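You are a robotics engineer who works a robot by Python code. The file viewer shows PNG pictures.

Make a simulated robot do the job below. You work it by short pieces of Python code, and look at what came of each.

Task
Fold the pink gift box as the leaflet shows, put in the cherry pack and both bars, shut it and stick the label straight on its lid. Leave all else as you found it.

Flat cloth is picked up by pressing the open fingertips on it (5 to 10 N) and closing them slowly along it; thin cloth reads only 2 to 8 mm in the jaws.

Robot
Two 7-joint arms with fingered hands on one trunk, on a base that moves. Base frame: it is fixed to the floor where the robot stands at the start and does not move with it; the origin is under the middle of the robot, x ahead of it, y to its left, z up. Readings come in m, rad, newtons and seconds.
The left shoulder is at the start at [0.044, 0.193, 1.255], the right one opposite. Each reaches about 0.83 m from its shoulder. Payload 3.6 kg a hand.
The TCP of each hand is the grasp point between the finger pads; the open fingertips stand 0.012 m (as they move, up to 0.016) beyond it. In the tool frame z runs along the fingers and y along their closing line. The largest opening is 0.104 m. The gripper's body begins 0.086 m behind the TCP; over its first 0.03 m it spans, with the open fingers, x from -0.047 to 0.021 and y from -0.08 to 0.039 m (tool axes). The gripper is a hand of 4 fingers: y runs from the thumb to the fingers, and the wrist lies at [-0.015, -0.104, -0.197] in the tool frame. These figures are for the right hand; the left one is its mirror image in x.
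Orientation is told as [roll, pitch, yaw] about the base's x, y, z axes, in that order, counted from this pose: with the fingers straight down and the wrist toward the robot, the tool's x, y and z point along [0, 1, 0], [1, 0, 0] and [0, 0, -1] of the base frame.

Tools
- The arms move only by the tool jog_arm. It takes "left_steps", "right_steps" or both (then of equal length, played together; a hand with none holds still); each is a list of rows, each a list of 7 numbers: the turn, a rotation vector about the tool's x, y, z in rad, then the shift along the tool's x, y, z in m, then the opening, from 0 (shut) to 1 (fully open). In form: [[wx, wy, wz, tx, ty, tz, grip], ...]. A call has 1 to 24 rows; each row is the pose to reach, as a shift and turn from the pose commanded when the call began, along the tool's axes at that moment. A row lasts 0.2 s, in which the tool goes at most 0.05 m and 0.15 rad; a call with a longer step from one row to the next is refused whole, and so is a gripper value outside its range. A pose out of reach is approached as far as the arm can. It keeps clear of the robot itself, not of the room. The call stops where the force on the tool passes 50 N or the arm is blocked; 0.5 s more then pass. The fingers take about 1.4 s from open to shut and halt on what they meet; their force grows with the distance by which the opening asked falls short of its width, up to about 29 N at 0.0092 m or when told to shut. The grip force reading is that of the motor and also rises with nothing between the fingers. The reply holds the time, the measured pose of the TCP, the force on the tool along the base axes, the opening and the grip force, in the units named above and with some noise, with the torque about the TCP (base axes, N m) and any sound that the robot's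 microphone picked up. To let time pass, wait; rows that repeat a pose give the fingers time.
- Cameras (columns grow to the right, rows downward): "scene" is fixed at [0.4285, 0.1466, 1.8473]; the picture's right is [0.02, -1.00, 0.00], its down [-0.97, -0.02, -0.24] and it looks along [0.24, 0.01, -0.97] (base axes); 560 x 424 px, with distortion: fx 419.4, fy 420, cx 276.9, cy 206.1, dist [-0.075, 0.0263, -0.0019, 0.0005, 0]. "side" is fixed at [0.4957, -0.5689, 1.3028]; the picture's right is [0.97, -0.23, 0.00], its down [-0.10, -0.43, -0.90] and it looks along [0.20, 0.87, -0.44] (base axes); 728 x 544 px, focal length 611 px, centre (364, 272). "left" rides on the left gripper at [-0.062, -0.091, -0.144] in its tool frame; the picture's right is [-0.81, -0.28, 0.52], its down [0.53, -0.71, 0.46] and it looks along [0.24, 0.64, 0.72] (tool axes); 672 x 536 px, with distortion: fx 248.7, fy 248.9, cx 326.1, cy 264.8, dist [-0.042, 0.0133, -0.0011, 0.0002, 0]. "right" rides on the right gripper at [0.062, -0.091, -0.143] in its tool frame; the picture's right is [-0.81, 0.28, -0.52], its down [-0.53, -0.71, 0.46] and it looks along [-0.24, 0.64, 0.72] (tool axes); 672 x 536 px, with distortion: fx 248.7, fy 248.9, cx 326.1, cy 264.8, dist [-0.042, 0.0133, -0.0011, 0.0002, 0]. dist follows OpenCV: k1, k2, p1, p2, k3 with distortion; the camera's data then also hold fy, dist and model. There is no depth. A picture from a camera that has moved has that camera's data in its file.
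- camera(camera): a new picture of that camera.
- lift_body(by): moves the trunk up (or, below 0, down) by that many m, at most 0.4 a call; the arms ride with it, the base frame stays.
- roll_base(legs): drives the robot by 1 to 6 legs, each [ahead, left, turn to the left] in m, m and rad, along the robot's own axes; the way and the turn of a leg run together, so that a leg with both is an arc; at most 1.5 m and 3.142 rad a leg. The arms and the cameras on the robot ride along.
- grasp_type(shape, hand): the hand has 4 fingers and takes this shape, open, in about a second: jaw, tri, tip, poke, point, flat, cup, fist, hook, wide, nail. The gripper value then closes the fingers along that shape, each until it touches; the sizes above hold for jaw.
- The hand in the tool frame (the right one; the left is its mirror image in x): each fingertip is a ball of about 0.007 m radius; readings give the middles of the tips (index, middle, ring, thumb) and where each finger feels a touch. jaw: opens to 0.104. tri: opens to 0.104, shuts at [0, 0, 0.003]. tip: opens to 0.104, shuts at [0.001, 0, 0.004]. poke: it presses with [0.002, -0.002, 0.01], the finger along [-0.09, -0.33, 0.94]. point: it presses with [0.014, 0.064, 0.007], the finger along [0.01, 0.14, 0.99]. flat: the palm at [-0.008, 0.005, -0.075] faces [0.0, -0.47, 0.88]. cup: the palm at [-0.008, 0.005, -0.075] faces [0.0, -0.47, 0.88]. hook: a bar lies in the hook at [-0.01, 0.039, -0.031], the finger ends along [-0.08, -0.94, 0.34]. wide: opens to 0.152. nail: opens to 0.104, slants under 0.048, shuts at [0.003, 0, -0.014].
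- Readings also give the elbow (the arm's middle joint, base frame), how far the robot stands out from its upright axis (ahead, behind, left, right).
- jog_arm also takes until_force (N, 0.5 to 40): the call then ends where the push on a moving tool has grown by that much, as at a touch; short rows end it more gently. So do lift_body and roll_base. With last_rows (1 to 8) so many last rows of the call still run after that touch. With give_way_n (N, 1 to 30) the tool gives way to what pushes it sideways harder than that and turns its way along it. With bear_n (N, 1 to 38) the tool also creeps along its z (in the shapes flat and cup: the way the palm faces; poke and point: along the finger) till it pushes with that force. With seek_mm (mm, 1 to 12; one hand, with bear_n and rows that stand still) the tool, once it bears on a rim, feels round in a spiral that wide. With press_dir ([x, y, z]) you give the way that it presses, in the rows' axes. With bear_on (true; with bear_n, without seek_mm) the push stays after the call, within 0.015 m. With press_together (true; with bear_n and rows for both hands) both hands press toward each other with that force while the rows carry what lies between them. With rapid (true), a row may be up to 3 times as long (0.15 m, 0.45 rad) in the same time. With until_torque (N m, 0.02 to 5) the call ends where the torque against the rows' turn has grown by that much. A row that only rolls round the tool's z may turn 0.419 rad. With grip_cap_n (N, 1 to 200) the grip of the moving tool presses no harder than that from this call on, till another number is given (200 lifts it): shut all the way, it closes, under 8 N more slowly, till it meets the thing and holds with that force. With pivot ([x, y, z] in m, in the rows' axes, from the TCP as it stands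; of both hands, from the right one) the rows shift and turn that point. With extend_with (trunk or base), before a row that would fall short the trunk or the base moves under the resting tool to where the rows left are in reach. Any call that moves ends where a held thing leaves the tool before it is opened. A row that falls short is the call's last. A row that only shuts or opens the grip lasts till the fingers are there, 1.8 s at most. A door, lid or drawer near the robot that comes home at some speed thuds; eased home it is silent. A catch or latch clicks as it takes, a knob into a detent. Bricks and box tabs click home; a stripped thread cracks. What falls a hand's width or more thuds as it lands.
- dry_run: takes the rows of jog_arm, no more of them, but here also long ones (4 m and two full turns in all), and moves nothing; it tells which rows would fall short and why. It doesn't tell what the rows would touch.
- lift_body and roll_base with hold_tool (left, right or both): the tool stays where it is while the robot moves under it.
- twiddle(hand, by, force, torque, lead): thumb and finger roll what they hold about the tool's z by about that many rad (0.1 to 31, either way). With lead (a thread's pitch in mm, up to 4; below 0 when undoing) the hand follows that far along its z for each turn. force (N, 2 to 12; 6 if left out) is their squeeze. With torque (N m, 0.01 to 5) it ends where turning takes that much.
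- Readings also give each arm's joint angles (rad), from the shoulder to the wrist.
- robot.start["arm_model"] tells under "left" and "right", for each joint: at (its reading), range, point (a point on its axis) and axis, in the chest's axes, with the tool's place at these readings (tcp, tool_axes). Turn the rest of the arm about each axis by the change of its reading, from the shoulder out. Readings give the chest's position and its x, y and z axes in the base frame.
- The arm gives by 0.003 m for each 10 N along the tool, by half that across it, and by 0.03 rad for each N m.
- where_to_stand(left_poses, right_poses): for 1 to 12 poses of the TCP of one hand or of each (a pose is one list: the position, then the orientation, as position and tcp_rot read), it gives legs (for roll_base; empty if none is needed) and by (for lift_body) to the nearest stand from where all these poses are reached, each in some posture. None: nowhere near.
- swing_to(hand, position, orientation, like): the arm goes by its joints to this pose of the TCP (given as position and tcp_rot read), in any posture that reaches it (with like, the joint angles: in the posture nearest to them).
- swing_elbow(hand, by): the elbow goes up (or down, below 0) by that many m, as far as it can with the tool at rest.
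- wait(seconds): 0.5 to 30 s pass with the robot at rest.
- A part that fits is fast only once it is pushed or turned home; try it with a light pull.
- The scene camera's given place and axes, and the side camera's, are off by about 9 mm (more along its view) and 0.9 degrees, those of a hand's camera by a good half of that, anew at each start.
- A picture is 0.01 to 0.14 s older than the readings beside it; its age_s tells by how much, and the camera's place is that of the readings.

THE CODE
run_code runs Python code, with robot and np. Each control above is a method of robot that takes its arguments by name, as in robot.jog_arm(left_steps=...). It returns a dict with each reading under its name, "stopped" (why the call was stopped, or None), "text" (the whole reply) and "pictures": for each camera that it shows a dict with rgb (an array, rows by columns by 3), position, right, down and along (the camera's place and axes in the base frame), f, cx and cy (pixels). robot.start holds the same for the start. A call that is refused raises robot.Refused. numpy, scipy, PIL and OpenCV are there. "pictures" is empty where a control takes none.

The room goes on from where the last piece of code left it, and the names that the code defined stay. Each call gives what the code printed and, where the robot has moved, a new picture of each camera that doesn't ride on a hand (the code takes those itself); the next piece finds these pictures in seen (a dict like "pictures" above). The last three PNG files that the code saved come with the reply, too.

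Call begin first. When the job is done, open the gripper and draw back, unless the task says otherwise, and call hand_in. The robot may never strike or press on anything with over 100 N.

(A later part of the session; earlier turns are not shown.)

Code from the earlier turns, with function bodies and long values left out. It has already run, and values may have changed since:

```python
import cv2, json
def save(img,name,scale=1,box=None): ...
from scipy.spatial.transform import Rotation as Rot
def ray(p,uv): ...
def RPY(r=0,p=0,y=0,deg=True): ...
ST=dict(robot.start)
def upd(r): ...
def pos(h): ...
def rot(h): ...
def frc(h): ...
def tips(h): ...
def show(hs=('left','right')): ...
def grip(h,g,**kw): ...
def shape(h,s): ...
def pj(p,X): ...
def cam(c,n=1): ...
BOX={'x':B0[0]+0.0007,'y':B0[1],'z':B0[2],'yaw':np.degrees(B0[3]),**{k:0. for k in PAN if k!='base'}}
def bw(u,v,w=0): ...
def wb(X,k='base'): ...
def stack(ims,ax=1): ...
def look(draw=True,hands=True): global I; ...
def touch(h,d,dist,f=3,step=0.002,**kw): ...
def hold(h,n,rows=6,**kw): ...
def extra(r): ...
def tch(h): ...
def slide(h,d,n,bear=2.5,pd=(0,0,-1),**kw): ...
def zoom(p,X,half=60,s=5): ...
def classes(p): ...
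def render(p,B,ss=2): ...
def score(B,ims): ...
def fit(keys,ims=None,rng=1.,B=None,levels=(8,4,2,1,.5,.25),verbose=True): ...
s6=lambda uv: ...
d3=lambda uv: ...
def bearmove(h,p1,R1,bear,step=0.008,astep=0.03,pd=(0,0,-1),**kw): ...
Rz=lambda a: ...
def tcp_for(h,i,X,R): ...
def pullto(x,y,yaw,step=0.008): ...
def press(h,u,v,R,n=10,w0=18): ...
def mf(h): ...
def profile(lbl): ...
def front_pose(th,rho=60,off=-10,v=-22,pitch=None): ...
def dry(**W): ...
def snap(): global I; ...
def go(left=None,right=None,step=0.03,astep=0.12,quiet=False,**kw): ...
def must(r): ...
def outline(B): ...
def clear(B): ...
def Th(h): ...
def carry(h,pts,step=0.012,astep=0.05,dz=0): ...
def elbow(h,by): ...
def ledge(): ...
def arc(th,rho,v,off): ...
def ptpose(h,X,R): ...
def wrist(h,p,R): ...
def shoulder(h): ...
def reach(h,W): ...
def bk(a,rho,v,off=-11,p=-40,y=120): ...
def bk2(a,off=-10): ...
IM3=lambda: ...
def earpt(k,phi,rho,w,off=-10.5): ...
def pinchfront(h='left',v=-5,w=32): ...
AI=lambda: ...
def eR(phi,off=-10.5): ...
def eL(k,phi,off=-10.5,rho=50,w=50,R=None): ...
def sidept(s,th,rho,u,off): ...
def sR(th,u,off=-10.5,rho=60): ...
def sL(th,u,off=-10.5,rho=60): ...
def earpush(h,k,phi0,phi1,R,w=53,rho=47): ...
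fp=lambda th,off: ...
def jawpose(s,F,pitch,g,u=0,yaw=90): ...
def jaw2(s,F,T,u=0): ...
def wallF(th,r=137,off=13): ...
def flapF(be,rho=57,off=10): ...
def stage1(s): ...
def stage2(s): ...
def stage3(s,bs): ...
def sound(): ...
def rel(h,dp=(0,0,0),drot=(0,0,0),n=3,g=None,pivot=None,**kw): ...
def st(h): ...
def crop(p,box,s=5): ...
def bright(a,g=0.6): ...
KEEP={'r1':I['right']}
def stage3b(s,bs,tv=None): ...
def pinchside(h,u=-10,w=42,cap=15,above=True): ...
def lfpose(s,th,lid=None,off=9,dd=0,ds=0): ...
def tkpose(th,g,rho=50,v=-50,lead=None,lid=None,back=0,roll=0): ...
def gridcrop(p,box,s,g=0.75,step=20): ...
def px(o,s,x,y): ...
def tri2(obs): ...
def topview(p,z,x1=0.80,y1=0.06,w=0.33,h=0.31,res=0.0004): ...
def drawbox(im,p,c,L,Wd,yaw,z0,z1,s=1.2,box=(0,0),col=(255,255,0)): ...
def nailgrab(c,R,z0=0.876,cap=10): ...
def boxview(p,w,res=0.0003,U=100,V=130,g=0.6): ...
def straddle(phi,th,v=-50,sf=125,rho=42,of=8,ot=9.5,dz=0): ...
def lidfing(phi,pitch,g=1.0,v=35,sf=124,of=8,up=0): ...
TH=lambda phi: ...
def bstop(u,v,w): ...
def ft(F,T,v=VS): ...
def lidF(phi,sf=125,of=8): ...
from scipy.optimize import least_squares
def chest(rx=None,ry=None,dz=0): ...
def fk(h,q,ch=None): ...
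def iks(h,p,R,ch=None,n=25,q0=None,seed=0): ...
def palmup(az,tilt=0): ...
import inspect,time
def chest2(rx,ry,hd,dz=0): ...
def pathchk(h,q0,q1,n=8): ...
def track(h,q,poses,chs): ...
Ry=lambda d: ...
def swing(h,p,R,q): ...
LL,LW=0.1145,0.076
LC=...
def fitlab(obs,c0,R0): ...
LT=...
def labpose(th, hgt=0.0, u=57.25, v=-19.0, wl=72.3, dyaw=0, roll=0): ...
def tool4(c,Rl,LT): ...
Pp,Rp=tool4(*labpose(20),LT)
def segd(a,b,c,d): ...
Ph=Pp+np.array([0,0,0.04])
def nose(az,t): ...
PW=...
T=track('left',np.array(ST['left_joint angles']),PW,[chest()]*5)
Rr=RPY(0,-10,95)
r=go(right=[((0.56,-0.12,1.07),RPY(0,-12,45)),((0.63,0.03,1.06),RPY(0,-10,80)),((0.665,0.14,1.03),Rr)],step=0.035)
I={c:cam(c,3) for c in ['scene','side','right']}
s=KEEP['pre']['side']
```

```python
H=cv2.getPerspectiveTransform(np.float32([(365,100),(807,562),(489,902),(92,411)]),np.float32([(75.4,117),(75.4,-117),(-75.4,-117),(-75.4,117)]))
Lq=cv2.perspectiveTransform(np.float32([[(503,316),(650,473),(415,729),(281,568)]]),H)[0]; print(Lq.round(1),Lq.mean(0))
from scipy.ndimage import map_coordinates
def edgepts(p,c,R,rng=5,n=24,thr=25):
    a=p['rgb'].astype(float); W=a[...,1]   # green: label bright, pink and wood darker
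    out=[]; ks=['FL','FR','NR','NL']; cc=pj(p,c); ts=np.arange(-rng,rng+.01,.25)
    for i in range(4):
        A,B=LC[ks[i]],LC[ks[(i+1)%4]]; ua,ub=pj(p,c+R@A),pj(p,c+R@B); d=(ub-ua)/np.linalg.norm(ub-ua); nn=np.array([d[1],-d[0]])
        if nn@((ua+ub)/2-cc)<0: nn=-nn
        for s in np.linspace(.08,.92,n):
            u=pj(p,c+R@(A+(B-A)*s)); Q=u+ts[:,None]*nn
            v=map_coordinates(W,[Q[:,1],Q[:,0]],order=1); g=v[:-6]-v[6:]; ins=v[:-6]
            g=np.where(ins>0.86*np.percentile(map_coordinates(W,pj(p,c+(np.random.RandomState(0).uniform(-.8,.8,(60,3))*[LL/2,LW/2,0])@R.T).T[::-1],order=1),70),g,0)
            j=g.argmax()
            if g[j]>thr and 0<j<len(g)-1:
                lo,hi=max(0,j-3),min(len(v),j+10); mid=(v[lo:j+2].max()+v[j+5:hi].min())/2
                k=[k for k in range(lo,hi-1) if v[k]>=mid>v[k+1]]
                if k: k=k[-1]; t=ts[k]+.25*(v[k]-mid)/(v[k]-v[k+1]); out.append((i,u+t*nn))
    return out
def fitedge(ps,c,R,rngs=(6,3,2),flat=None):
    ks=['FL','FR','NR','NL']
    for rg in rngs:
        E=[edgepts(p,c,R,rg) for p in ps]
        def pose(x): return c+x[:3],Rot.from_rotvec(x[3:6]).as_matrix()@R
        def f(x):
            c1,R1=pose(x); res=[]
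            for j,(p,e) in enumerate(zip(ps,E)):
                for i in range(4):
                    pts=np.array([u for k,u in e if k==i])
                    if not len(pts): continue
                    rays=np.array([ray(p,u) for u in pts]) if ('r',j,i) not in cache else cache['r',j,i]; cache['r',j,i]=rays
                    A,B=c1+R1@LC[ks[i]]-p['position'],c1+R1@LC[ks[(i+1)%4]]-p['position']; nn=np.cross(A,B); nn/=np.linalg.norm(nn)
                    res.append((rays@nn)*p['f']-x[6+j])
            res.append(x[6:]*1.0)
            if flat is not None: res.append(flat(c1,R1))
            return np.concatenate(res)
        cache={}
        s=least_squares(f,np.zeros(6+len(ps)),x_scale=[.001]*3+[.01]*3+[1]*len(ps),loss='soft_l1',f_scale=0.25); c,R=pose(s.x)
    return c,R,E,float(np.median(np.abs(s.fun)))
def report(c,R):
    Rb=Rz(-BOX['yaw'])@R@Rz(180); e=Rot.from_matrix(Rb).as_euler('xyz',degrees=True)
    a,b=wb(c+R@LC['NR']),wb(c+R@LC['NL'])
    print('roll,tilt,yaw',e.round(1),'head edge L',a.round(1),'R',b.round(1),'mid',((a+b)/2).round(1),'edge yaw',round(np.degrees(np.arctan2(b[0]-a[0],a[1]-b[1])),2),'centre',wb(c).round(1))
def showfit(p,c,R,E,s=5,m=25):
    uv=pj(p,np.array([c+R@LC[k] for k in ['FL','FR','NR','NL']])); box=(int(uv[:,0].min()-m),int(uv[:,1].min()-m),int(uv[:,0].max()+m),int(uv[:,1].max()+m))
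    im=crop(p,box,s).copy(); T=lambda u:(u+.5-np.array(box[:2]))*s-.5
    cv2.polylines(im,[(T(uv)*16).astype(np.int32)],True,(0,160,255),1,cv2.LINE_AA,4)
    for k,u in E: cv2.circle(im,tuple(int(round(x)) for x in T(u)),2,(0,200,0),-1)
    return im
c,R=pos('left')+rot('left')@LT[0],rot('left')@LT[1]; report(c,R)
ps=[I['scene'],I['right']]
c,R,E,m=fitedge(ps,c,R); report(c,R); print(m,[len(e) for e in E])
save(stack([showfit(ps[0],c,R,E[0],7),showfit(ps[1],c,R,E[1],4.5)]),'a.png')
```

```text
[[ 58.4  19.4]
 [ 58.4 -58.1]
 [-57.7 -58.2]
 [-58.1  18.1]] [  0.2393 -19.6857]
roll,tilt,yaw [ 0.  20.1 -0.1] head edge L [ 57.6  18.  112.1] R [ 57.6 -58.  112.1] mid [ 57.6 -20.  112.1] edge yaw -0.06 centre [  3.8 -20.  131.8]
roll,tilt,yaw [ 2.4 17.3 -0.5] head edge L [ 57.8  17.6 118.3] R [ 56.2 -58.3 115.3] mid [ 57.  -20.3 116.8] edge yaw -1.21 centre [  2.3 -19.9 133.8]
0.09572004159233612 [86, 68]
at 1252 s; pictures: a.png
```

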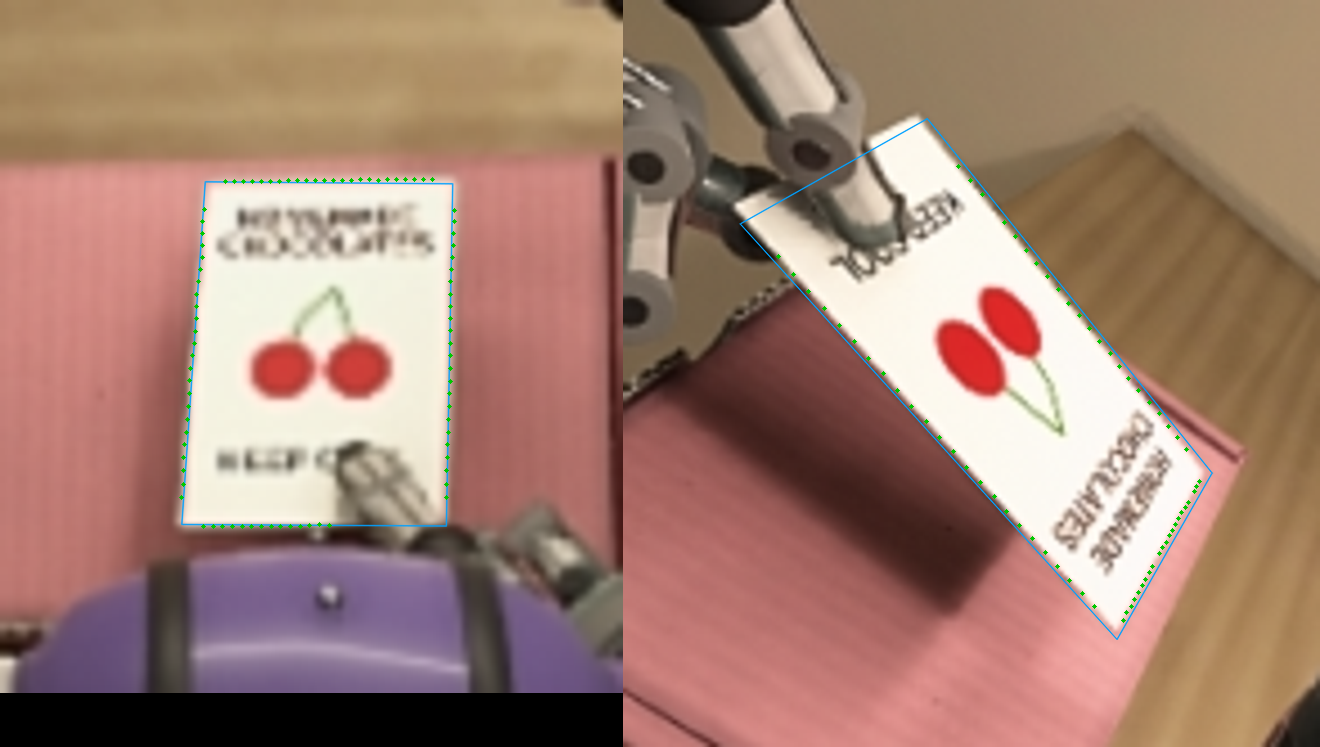

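```python
src=inspect.getsource(fitedge).replace("res.append(x[6:]*1.0)","res.append(x[6:]*bw_)").replace("flat=None)","flat=None,bw_=6.)").replace("loss='soft_l1',f_scale=0.25","loss='soft_l1',f_scale=0.6"); exec(src)
c0,R0=pos('left')+rot('left')@LT[0],rot('left')@LT[1]
ims=[]
for nm,s in (('scene',7),('right',4.5)):
    c,R,E,m=fitedge([I[nm]],c0,R0,(8,5,3,2)); print(nm,round(m,2),[sum(k==i for k,u in E[0]) for i in range(4)]); report(c,R); ims.append(showfit(I[nm],c,R,E[0],s))
c,R,E,m=fitedge([I['scene'],I['right']],c,R,(5,3,2)); print('both',round(m,2)); report(c,R)
c,R,E,m=fitedge([I['scene'],I['side']],c,R,(4,3,2)); print('scene+side',round(m,2),[sum(k==i for k,u in E[1]) for i in range(4)]); report(c,R)
save(stack(ims),'a.png')
save(stack([boxview(I['right'],72,res=0.00035),boxview(I['scene'],72,res=0.00035)]),'b.png')
```

```text
scene 0.03 [14, 24, 24, 24]
roll,tilt,yaw [-1.2 17.5 -1. ] head edge L [ 56.   16.3 125.1] R [ 55.1 -59.7 126.6] mid [ 55.6 -21.7 125.8] edge yaw -0.66 centre [  1.  -20.7 143.1]
right 0.05 [8, 24, 24, 24]
roll,tilt,yaw [-0.4 16.9 -1. ] head edge L [ 55.6  15.5 118.7] R [ 54.5 -60.5 119.2] mid [ 55.1 -22.5 119. ] edge yaw -0.85 centre [  0.3 -21.6 135.6]
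both 0.21
roll,tilt,yaw [ 0.5 17.5 -0.4] head edge L [ 56.3  17.6 117.4] R [ 55.5 -58.4 116.7] mid [ 55.9 -20.4 117.1] edge yaw -0.6 centre [  1.3 -20.  134.2]
scene+side 0.07 [0, 14, 24, 19]
roll,tilt,yaw [-0.4 16.9 -0.9] head edge L [ 57.4  17.1 119.5] R [ 56.3 -58.9 120.1] mid [ 56.8 -20.9 119.8] edge yaw -0.78 centre [  2.1 -20.1 136.4]
at 1252 s; pictures: a.png, b.png
```

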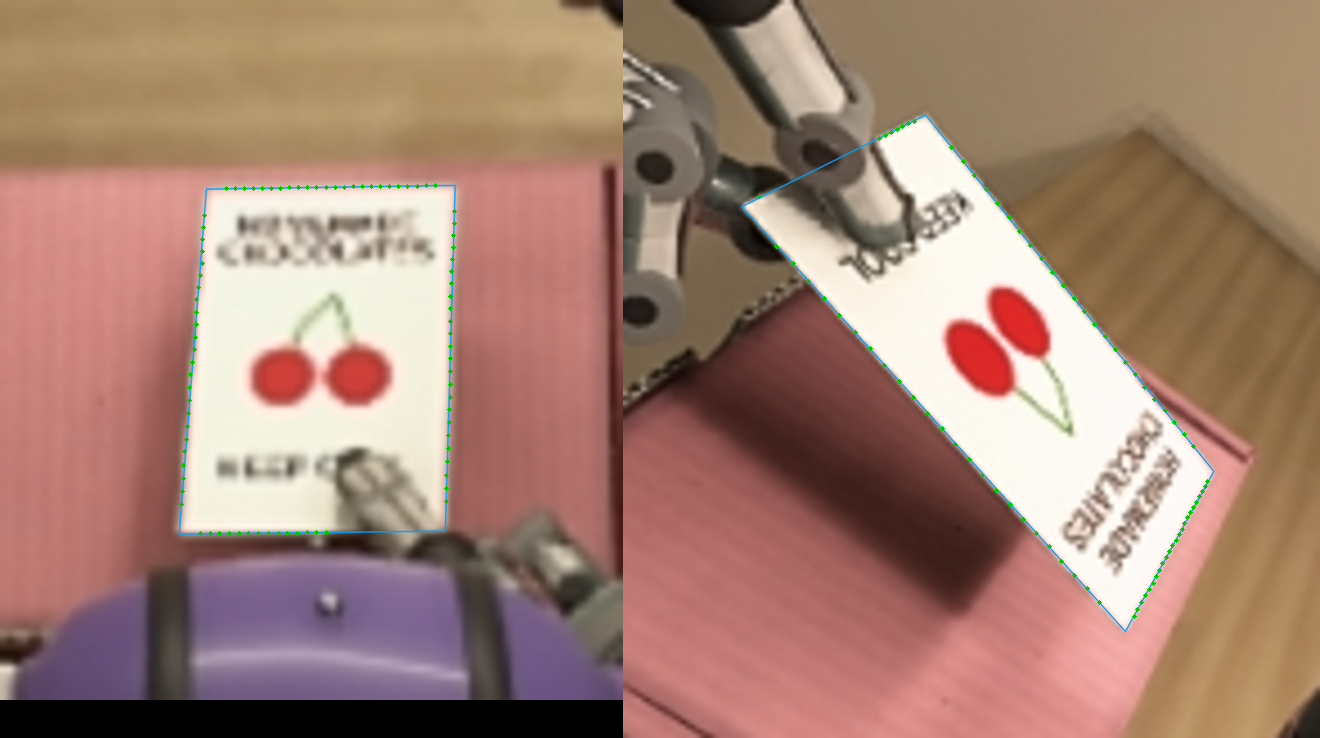

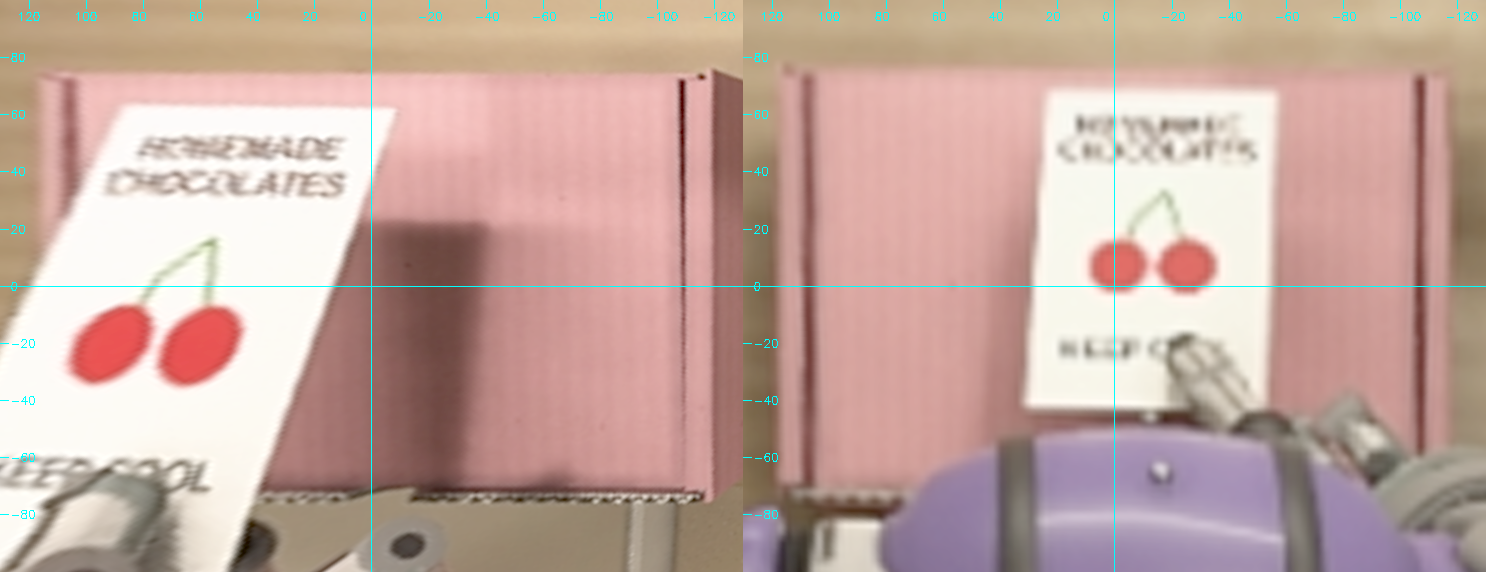

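```python
def measure(cams=('scene','side','right'),pic=True):
    global I,LT
    I={k:cam(k,3) for k in cams}
    c0,R0=pos('left')+rot('left')@LT[0],rot('left')@LT[1]; out={}
    for nm in [('right',),('scene','side'),('scene','side','right')]:
        try:
            c,R,E,m=fitedge([I[k] for k in nm],c0,R0,(6,4,2.5,2)); print(nm,round(m,2),[[sum(k==i for k,u in e) for i in range(4)] for e in E]); report(c,R); out[nm]=(c,R,E)
        except Exception as ex: print(nm,ex)
    if pic:
        a=out[('scene','side')]; b=out[('right',)]
        save(stack([showfit(I['scene'],a[0],a[1],a[2][0],6),showfit(I['right'],b[0],b[1],b[2][0],3.0,m=60)]),'a.png')
    return out
def setLT(c,R):
    global LT
    LT=(rot('left').T@(c-pos('left')),rot('left').T@R)
setLT(c,R)
P1,R1=tool4(*labpose(20.5,hgt=10,v=-19.5),LT); print(wb(P1))
r=go(left=[(P1,R1)],step=0.008,until_force=3); show(); print(ST['left_joint angles'],tch('left'))
M=measure()
```

```text
[-38.1369 -36.9412 115.485 ]
left p [0.5346 0.2244 0.9798] rpy [ -15.9   65.  -153.2] F [-0.3  0.2 -0.3] w 0.0 gf 7.1 elb [0.4066, 0.3807, 1.2287]
right p [0.664  0.1386 1.0305] rpy [-0.1 -9.9 94.9] F [ 0.3 -0.3 -0.4] w 0.0 gf 0.1 elb [0.48, -0.1913, 1.1999]
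[1.843, 0.257, -1.843, 1.909, -2.061, 1.714, 2.197] ['left_touch: [[-0.0009, -0.0006, 0.0023], -, -, [-0.0011, -0.0006, 0.0031]]']
('right',) 0.04 [[8, 24, 24, 24]]
roll,tilt,yaw [ 0.9 21.5 -0. ] head edge L [55.2 17.4 80.4] R [ 54.8 -58.6  79.3] mid [ 55.  -20.6  79.9] edge yaw -0.34 centre [  1.8 -20.5 100.9]
('scene', 'side') 0.1 [[8, 24, 24, 24], [0, 18, 23, 24]]
roll,tilt,yaw [ 1.2 22.  -0. ] head edge L [57.4 19.3 80.4] R [ 56.8 -56.7  78.9] mid [ 57.1 -18.7  79.6] edge yaw -0.46 centre [  4.  -18.7 101.1]
('scene', 'side', 'right') 0.4 [[0, 24, 24, 23], [0, 18, 24, 23], [8, 24, 24, 24]]
roll,tilt,yaw [ 0.4 20.2 -0.7] head edge L [55.9 17.7 81.7] R [ 54.8 -58.2  81.2] mid [ 55.3 -20.2  81.5] edge yaw -0.82 centre [  1.6 -19.6 101.3]
at 1253 s; pictures: scene, side, a.png
```

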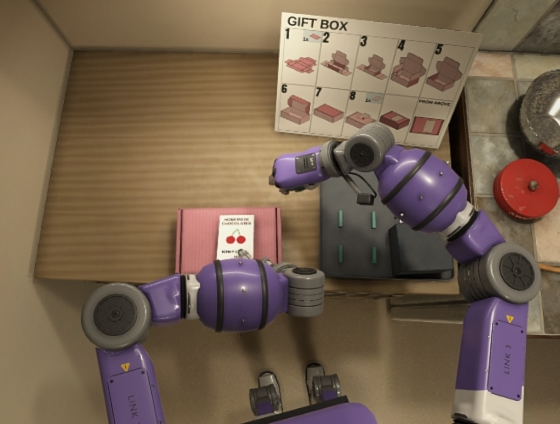

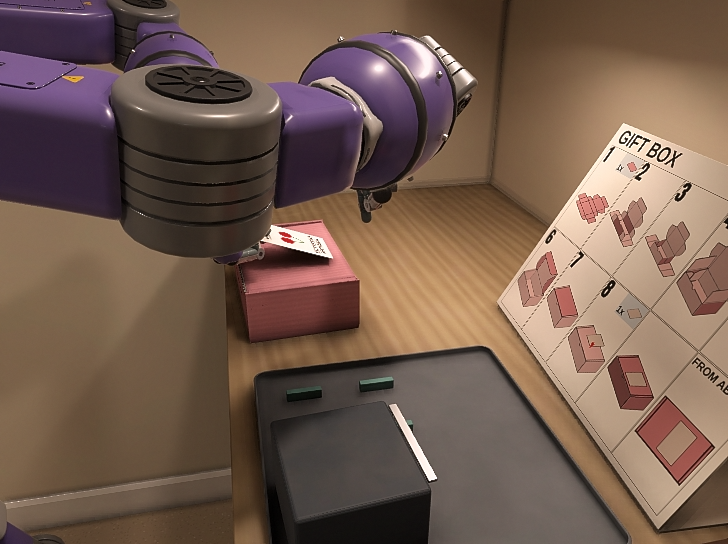

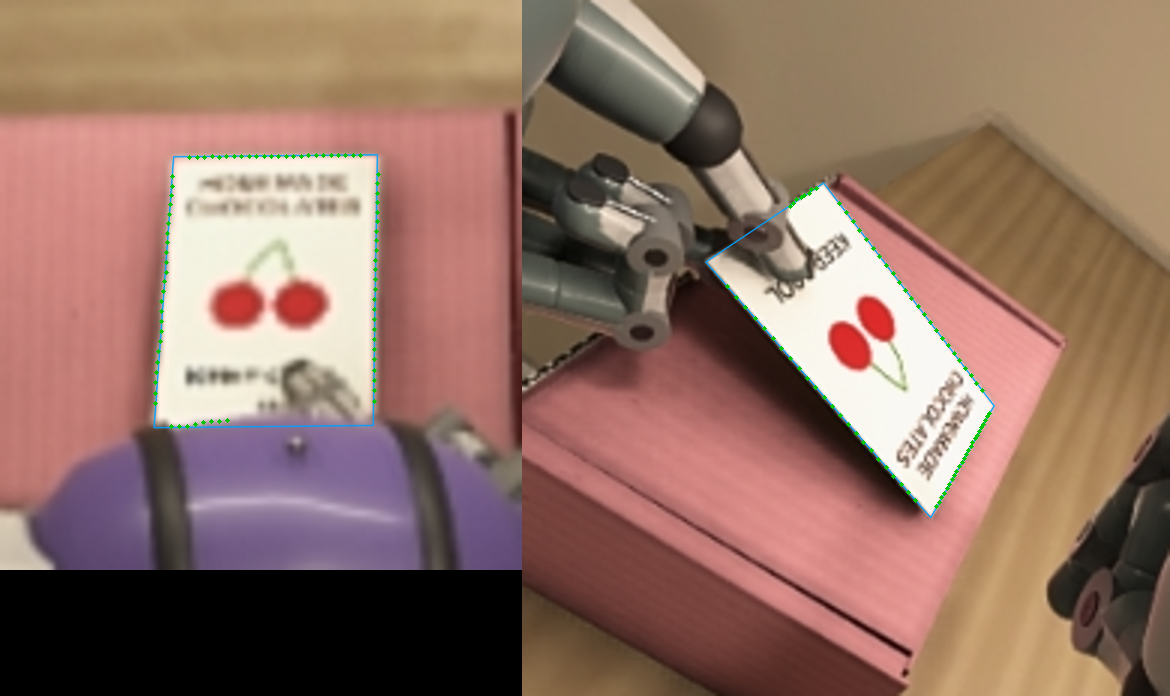

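```python
a=M[('scene','side')]; b=M[('right',)]
hm=a[0]+a[1]@np.array([-LL/2,0,0]); setLT(hm-b[1]@np.array([-LL/2,0,0]),b[1])
P1,R1=tool4(*labpose(20.5,hgt=3.5,v=-19.5),LT); print(wb(P1))
r=go(left=[(P1,R1)],step=0.003,until_force=2.5); show(); print(tch('left'))
M=measure()
save(stack([boxview(I['right'],72.5,res=0.00035),boxview(I['scene'],72.5,res=0.00035)]),'b.png')
```

```text
[-38.3129 -37.1075 110.6096]
left p [0.5339 0.2225 0.9732] rpy [ -13.1   65.8 -149.9] F [0.2 0.3 0.6] w 0.0 gf 6.7 elb [0.4022, 0.3844, 1.2259]
right p [0.6639 0.1387 1.0305] rpy [-0.1 -9.9 94.9] F [-0.6  0.2 -0.2] w 0.0 gf 0.1 elb [0.48, -0.1913, 1.1999]
['left_touch: [[-0.0007, -0.0013, 0.0027], -, -, [-0.0008, -0.0009, 0.0029]]']
('right',) 0.05 [[9, 24, 24, 24]]
roll,tilt,yaw [ 0.2 20.5  0.2] head edge L [55.7 16.5 75.6] R [ 55.9 -59.5  75.4] mid [ 55.8 -21.5  75.5] edge yaw 0.1 centre [  2.2 -21.6  95.6]
('scene', 'side') 0.09 [[10, 24, 24, 24], [0, 19, 24, 23]]
roll,tilt,yaw [ 0.1 20.4  0. ] head edge L [57.5 17.8 76.8] R [ 57.5 -58.2  76.7] mid [ 57.5 -20.2  76.8] edge yaw -0.01 centre [  3.9 -20.2  96.8]
('scene', 'side', 'right') 0.35 [[6, 24, 24, 23], [0, 17, 24, 23], [9, 21, 24, 17]]
roll,tilt,yaw [-0.2 19.1 -0.2] head edge L [56.4 16.9 77.9] R [ 56.2 -59.1  78.2] mid [ 56.3 -21.1  78.1] edge yaw -0.12 centre [  2.2 -20.9  96.8]
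at 1254 s; pictures: scene, side, a.png, b.png
```

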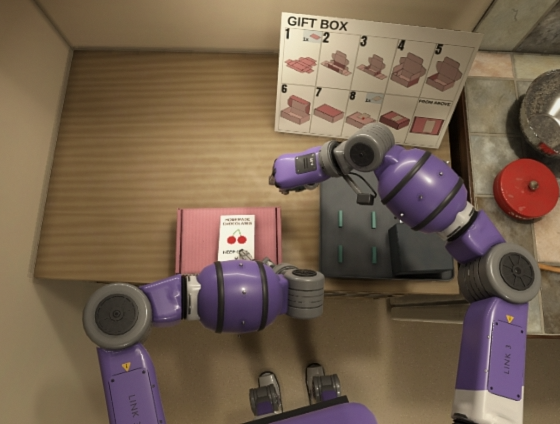

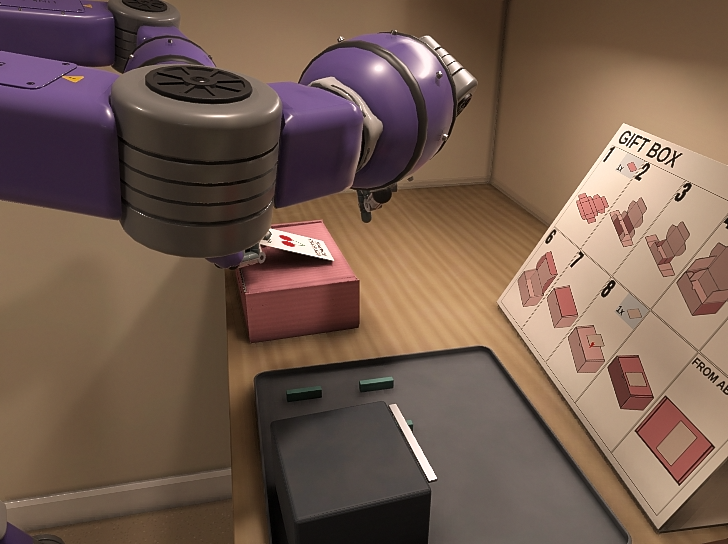

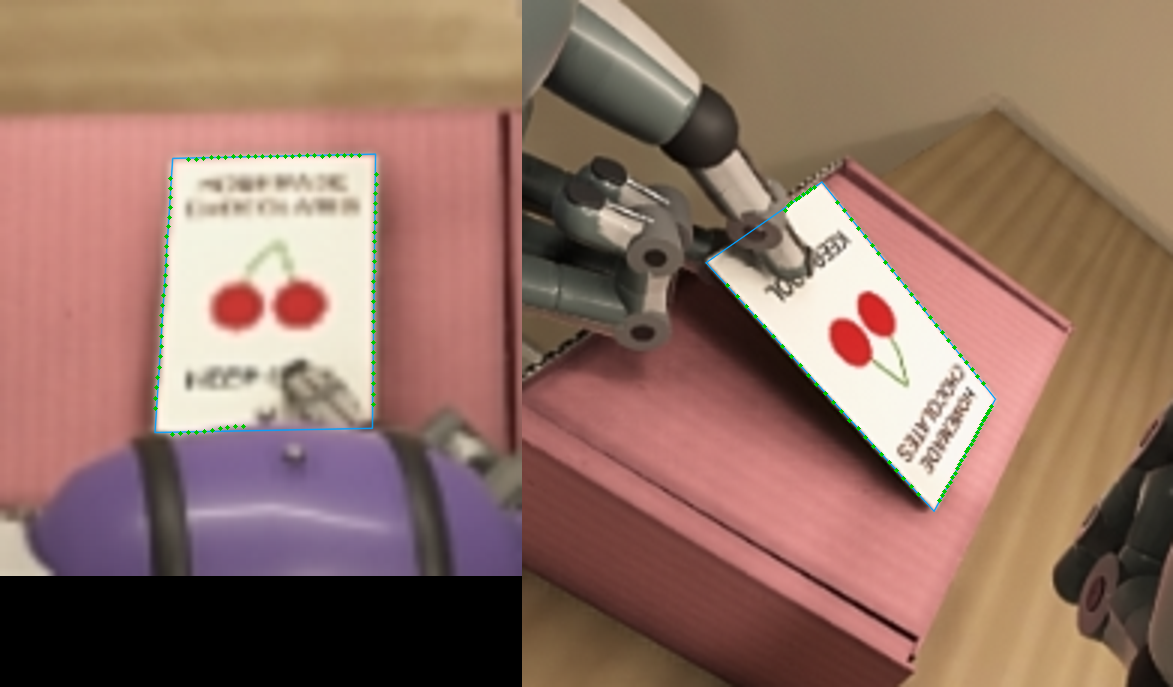

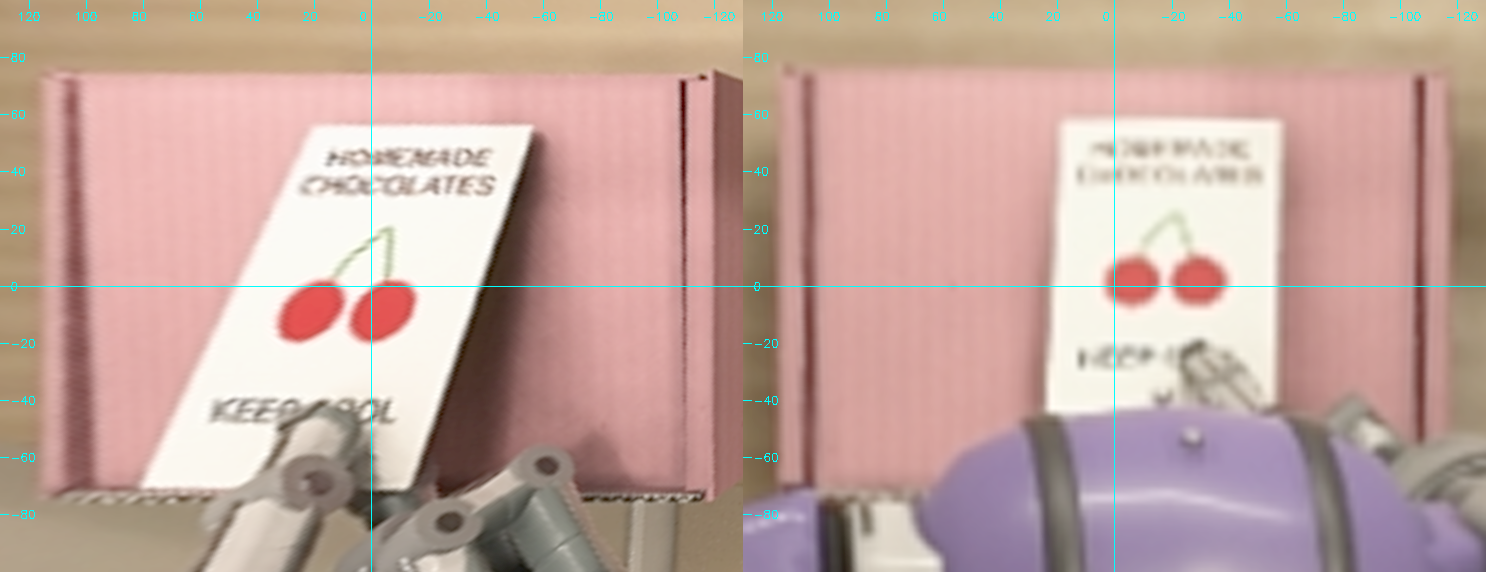

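```python
r=rel('left',Rz(BOX['yaw'])@np.array([-0.0002,0.0009,-0.0045]),n=3); print(frc('left'),wb(pos('left')))
tipR=np.array(ST['right_fingertips'][0]); print(tipR)
def pokepose(u,v,w,R=None):
    R=Rr if R is None else R
    return bw(u,v,w)-R@tipR,R
r=go(right=[pokepose(75,-70,135),pokepose(53,-26,102)],step=0.02,until_force=4); show()
M=measure()
save(stack([crop(I['right'],(100,80,450,400),2.6),crop(I['side'],(220,180,380,300),5)]),'b.png')
```

```text
[ 0.1 -0.7  0.2] [-37.85   -36.3927 105.3399]
[ 0.0021 -0.0019  0.0029]
left p [0.5347 0.2243 0.9693] rpy [ -13.2   65.8 -149.9] F [-0.4 -0.8  1. ] w 0.0 gf 7.1 elb [0.4018, 0.3841, 1.2224]
right p [0.6287 0.2398 0.9685] rpy [-0.1 -9.9 94.9] F [-0.4  0.2  0.3] w 0.0 gf 0.0 elb [0.4879, -0.1255, 1.1763]
('right',) 0.05 [[9, 24, 24, 21]]
roll,tilt,yaw [-0.1 19.5  0.2] head edge L [58.3 18.  73.7] R [ 58.7 -58.   73.8] mid [ 58.5 -20.   73.7] edge yaw 0.28 centre [  4.5 -20.3  92.8]
('scene', 'side') 0.11 [[15, 24, 19, 19], [0, 20, 24, 18]]
roll,tilt,yaw [ 0.2 19.7  0.7] head edge L [57.6 20.4 73.1] R [ 58.5 -55.6  72.9] mid [ 58.1 -17.6  73. ] edge yaw 0.66 centre [  4.2 -18.3  92.3]
('scene', 'side', 'right') 0.31 [[15, 24, 18, 19], [0, 20, 24, 18], [10, 24, 23, 19]]
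roll,tilt,yaw [ 0.1 19.5  0.5] head edge L [58.2 19.2 72.9] R [ 58.8 -56.8  72.8] mid [ 58.5 -18.8  72.8] edge yaw 0.49 centre [  4.6 -19.2  91.9]
at 1261 s; pictures: scene, side, a.png, b.png
```

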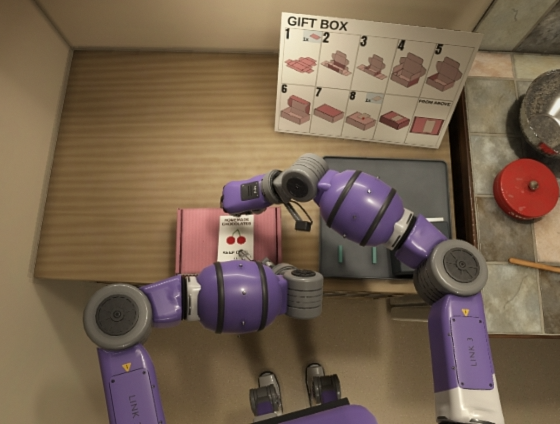

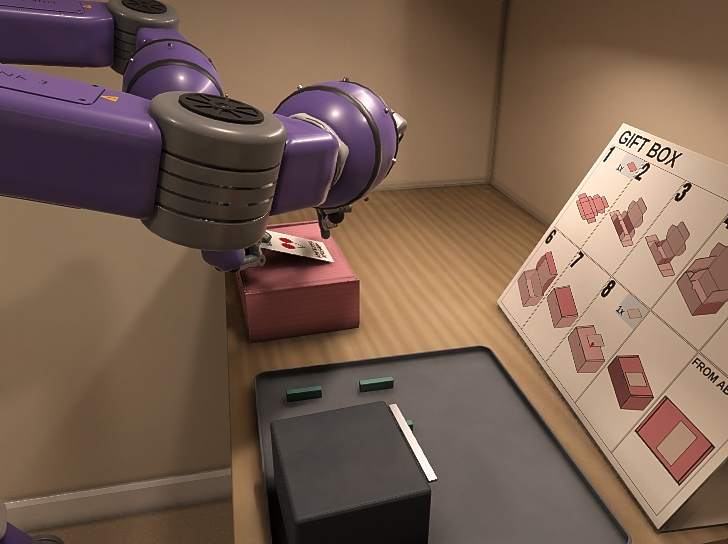

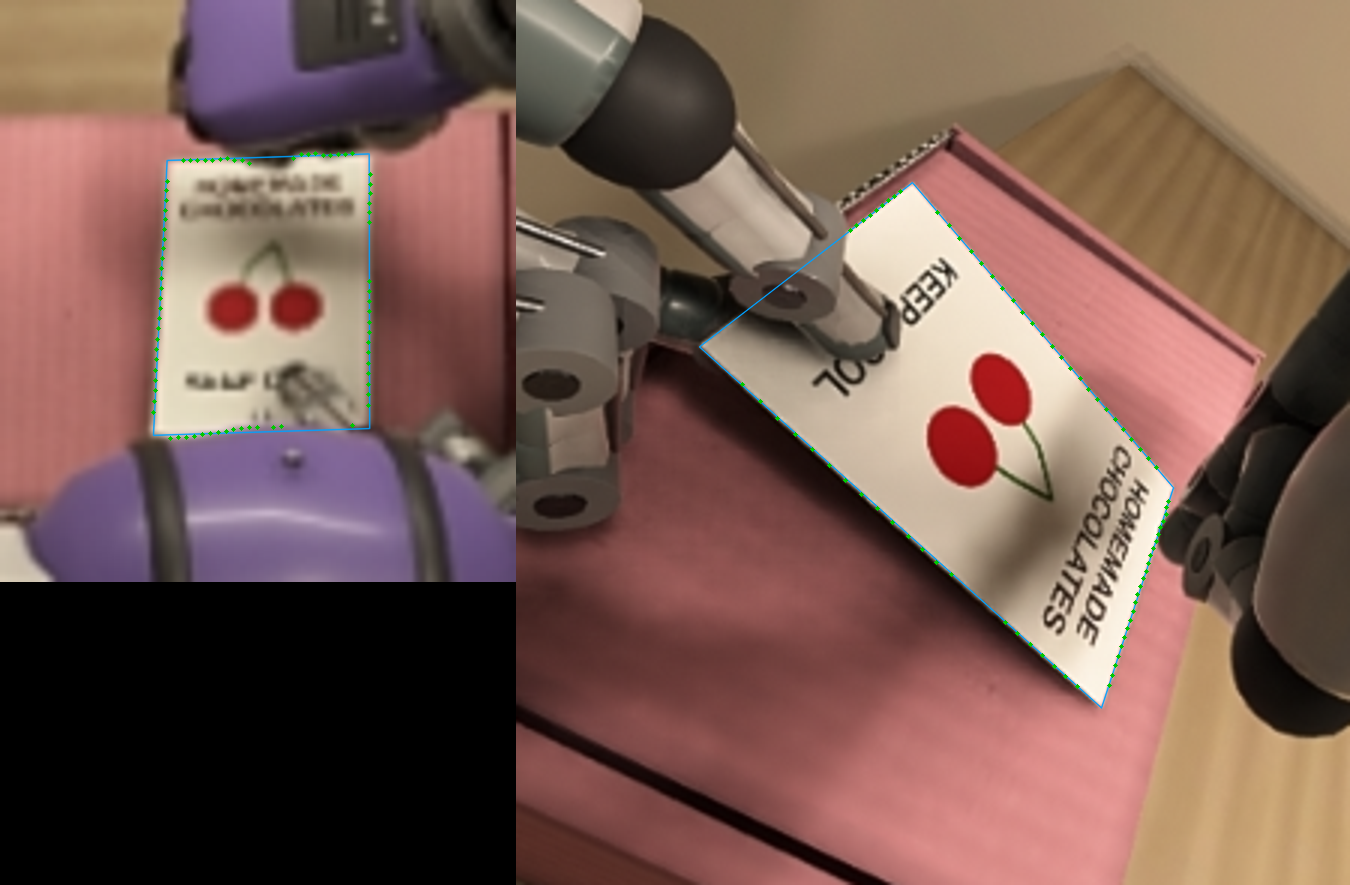

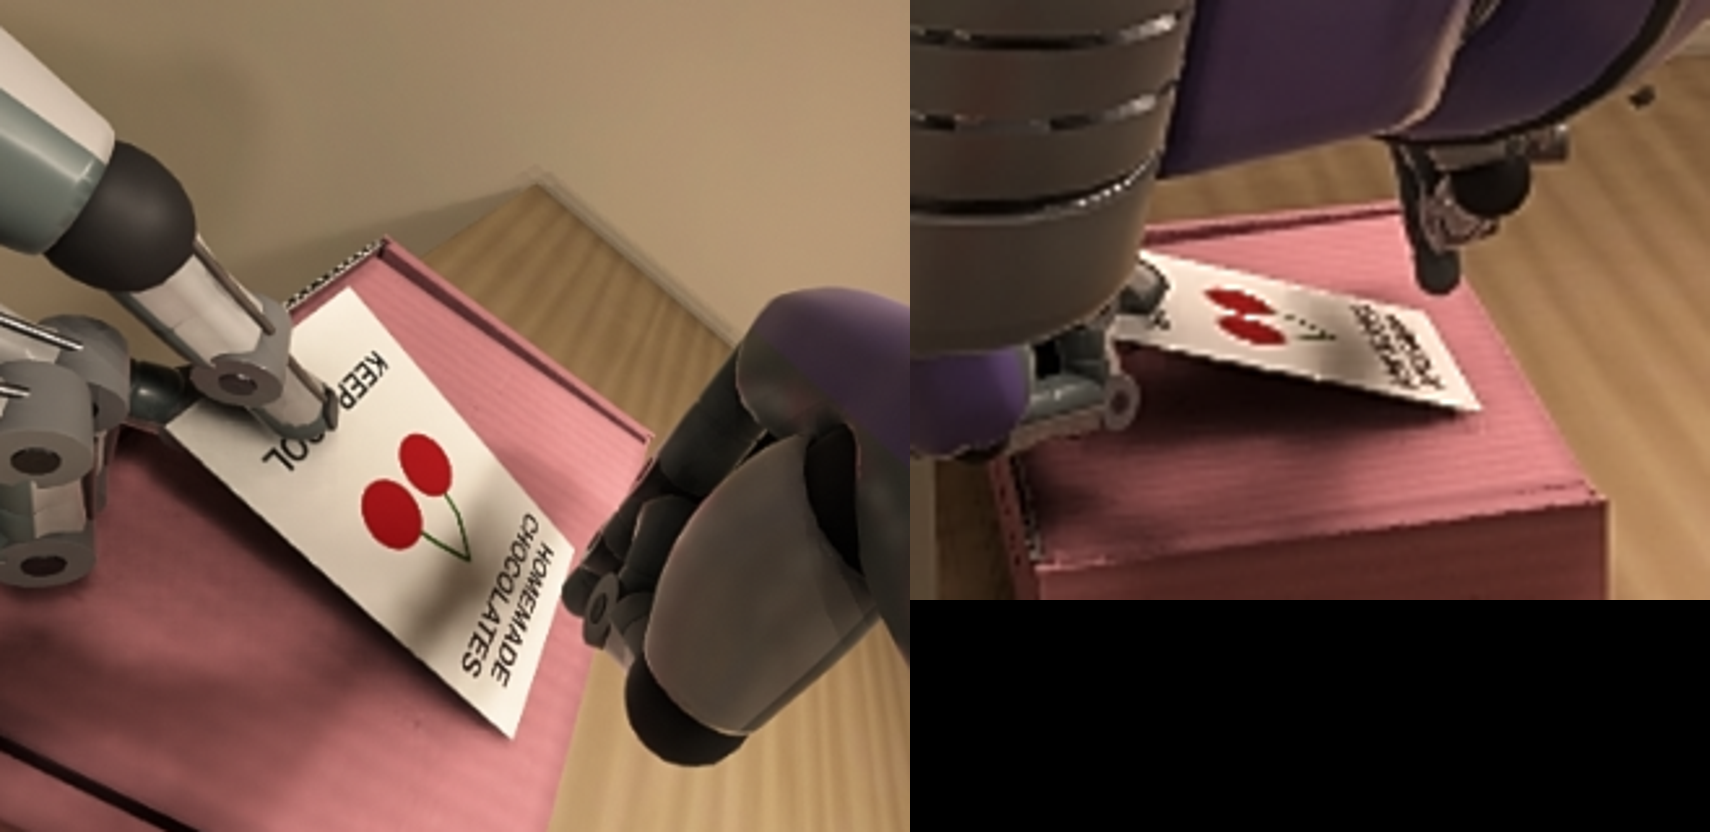

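```python
F0=mf('right'); print(F0)
r=go(right=[pokepose(52.5,-26,88)],step=0.005,until_force=1.5)
r=go(right=[pokepose(52.5,-26,77)],step=0.001,until_force=1.5); print(mf('right'),wb(tips('right')[0]).round(1),tch('right'),tch('left'))
M=measure()
```

```text
[ 0.23 -0.18 -0.15]
  > ["stopped in row 11 (right hand): the force on the tool changed by as much as was asked; the commanded pose now lies on the row's line, as far along as "]
[ 0.5  -0.43  1.63] [ 54.8 -23.6  83.4] ['right_touch: [[0.0056, 0.0043, 0.0116], -, -, -]'] ['left_touch: [[-0.0007, -0.0001, 0.0026], -, -, [-0.0009, -0.0008, 0.0029]]']
('right',) 0.05 [[10, 24, 7, 17]]
roll,tilt,yaw [ 0.4 19.7  0.3] head edge L [57.3 16.9 73.7] R [ 57.5 -59.1  73.2] mid [ 57.4 -21.1  73.5] edge yaw 0.17 centre [  3.5 -21.4  92.8]
('scene', 'side') 0.14 [[19, 24, 5, 17], [0, 18, 9, 16]]
roll,tilt,yaw [ 0.9 20.   0.8] head edge L [57.7 20.6 73. ] R [ 58.4 -55.4  71.9] mid [ 58.1 -17.4  72.5] edge yaw 0.53 centre [  4.3 -18.2  92. ]
('scene', 'side', 'right') 0.31 [[19, 17, 4, 10], [0, 17, 9, 14], [8, 24, 7, 14]]
roll,tilt,yaw [ 1.2 21.   2.6] head edge L [56.2 20.  72.2] R [ 59.1 -55.9  70.7] mid [ 57.6 -18.   71.5] edge yaw 2.16 centre [  4.3 -20.4  92. ]
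at 1266 s; pictures: scene, side, a.png
```

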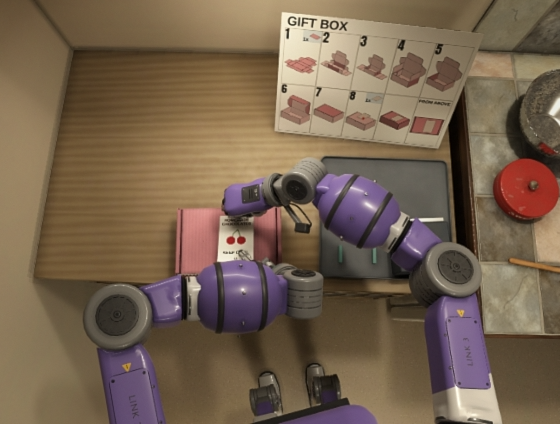

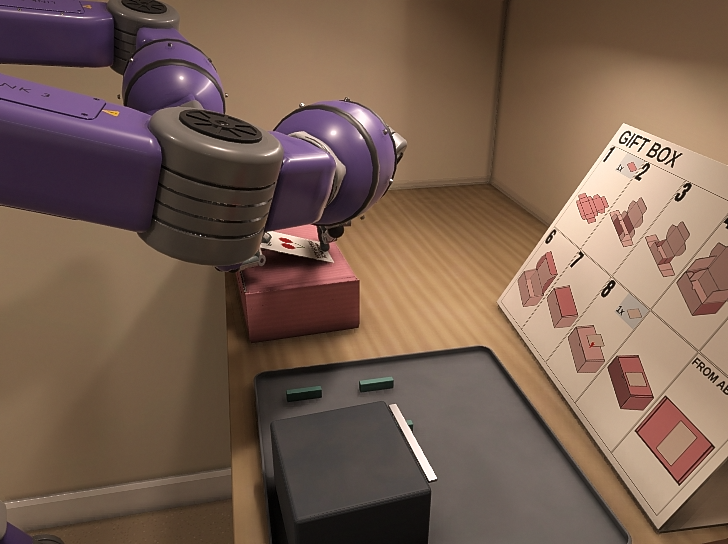

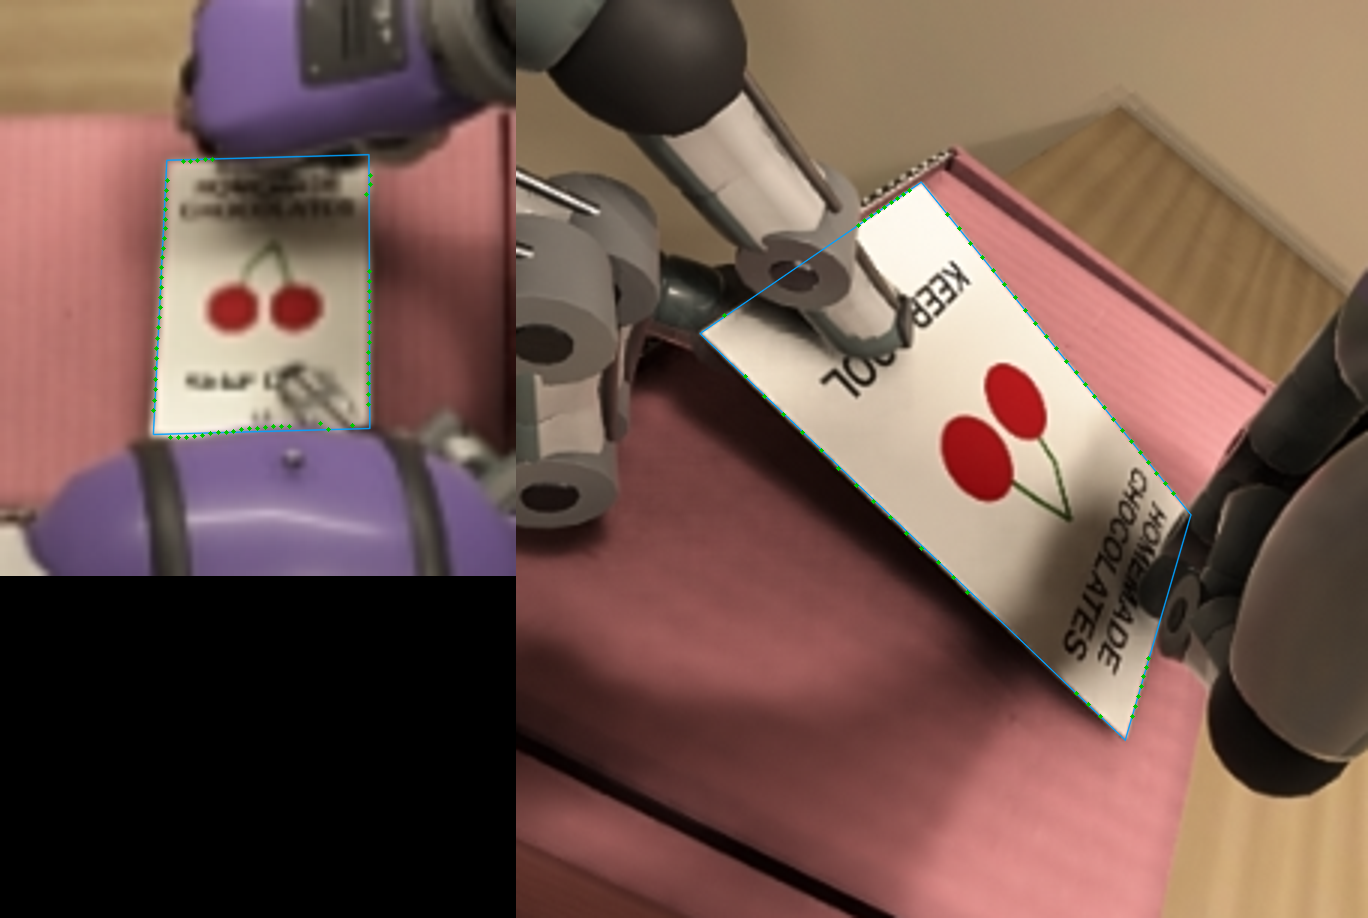

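```python
pd=[float(x) for x in rot('right').T@np.array([0,0,-1.])]
r=hold('right',2.5,rows=5,press_dir=pd); print(frc('right'),wb(tips('right')[0]).round(1))
grip('left',0.09); print(mf('left'),mf('right'),ST['left_grip_width'],tch('left'),tch('right'),wb(tips('right')[0]).round(1))
M=measure()
```

```text
> []
[-0.8 -0.1  2.6] [ 54.9 -23.9  81.9]
[-0.36 -0.07  0.06] [0.02 0.08 2.73] 0.0106 [] ['right_touch: [[0.0054, 0.0041, 0.0107], -, -, -]'] [ 53.7 -23.   81.1]
('right',) 0.06 [[2, 24, 9, 4]]
roll,tilt,yaw [ 6.8 22.6 10.3] head edge L [53.2 25.1 68.8] R [ 63.3 -49.7  60.5] mid [ 58.3 -12.3  64.6] edge yaw 7.68 centre [  6.3 -21.8  86.6]
('scene', 'side') 0.12 [[9, 24, 6, 17], [0, 18, 8, 16]]
roll,tilt,yaw [ 1.  16.9  0.4] head edge L [58.4 20.1 72.8] R [ 58.5 -55.9  71.4] mid [ 58.4 -17.9  72.1] edge yaw 0.08 centre [  3.7 -18.3  88.8]
('scene', 'side', 'right') 0.15 [[4, 24, 5, 16], [0, 17, 9, 16], [1, 20, 7, 0]]
roll,tilt,yaw [-0.5 16.  -0.3] head edge L [57.2 19.3 72.8] R [ 57.  -56.7  73.5] mid [ 57.1 -18.7  73.1] edge yaw -0.14 centre [  2.1 -18.4  89. ]
at 1270 s; pictures: scene, side, a.png
```

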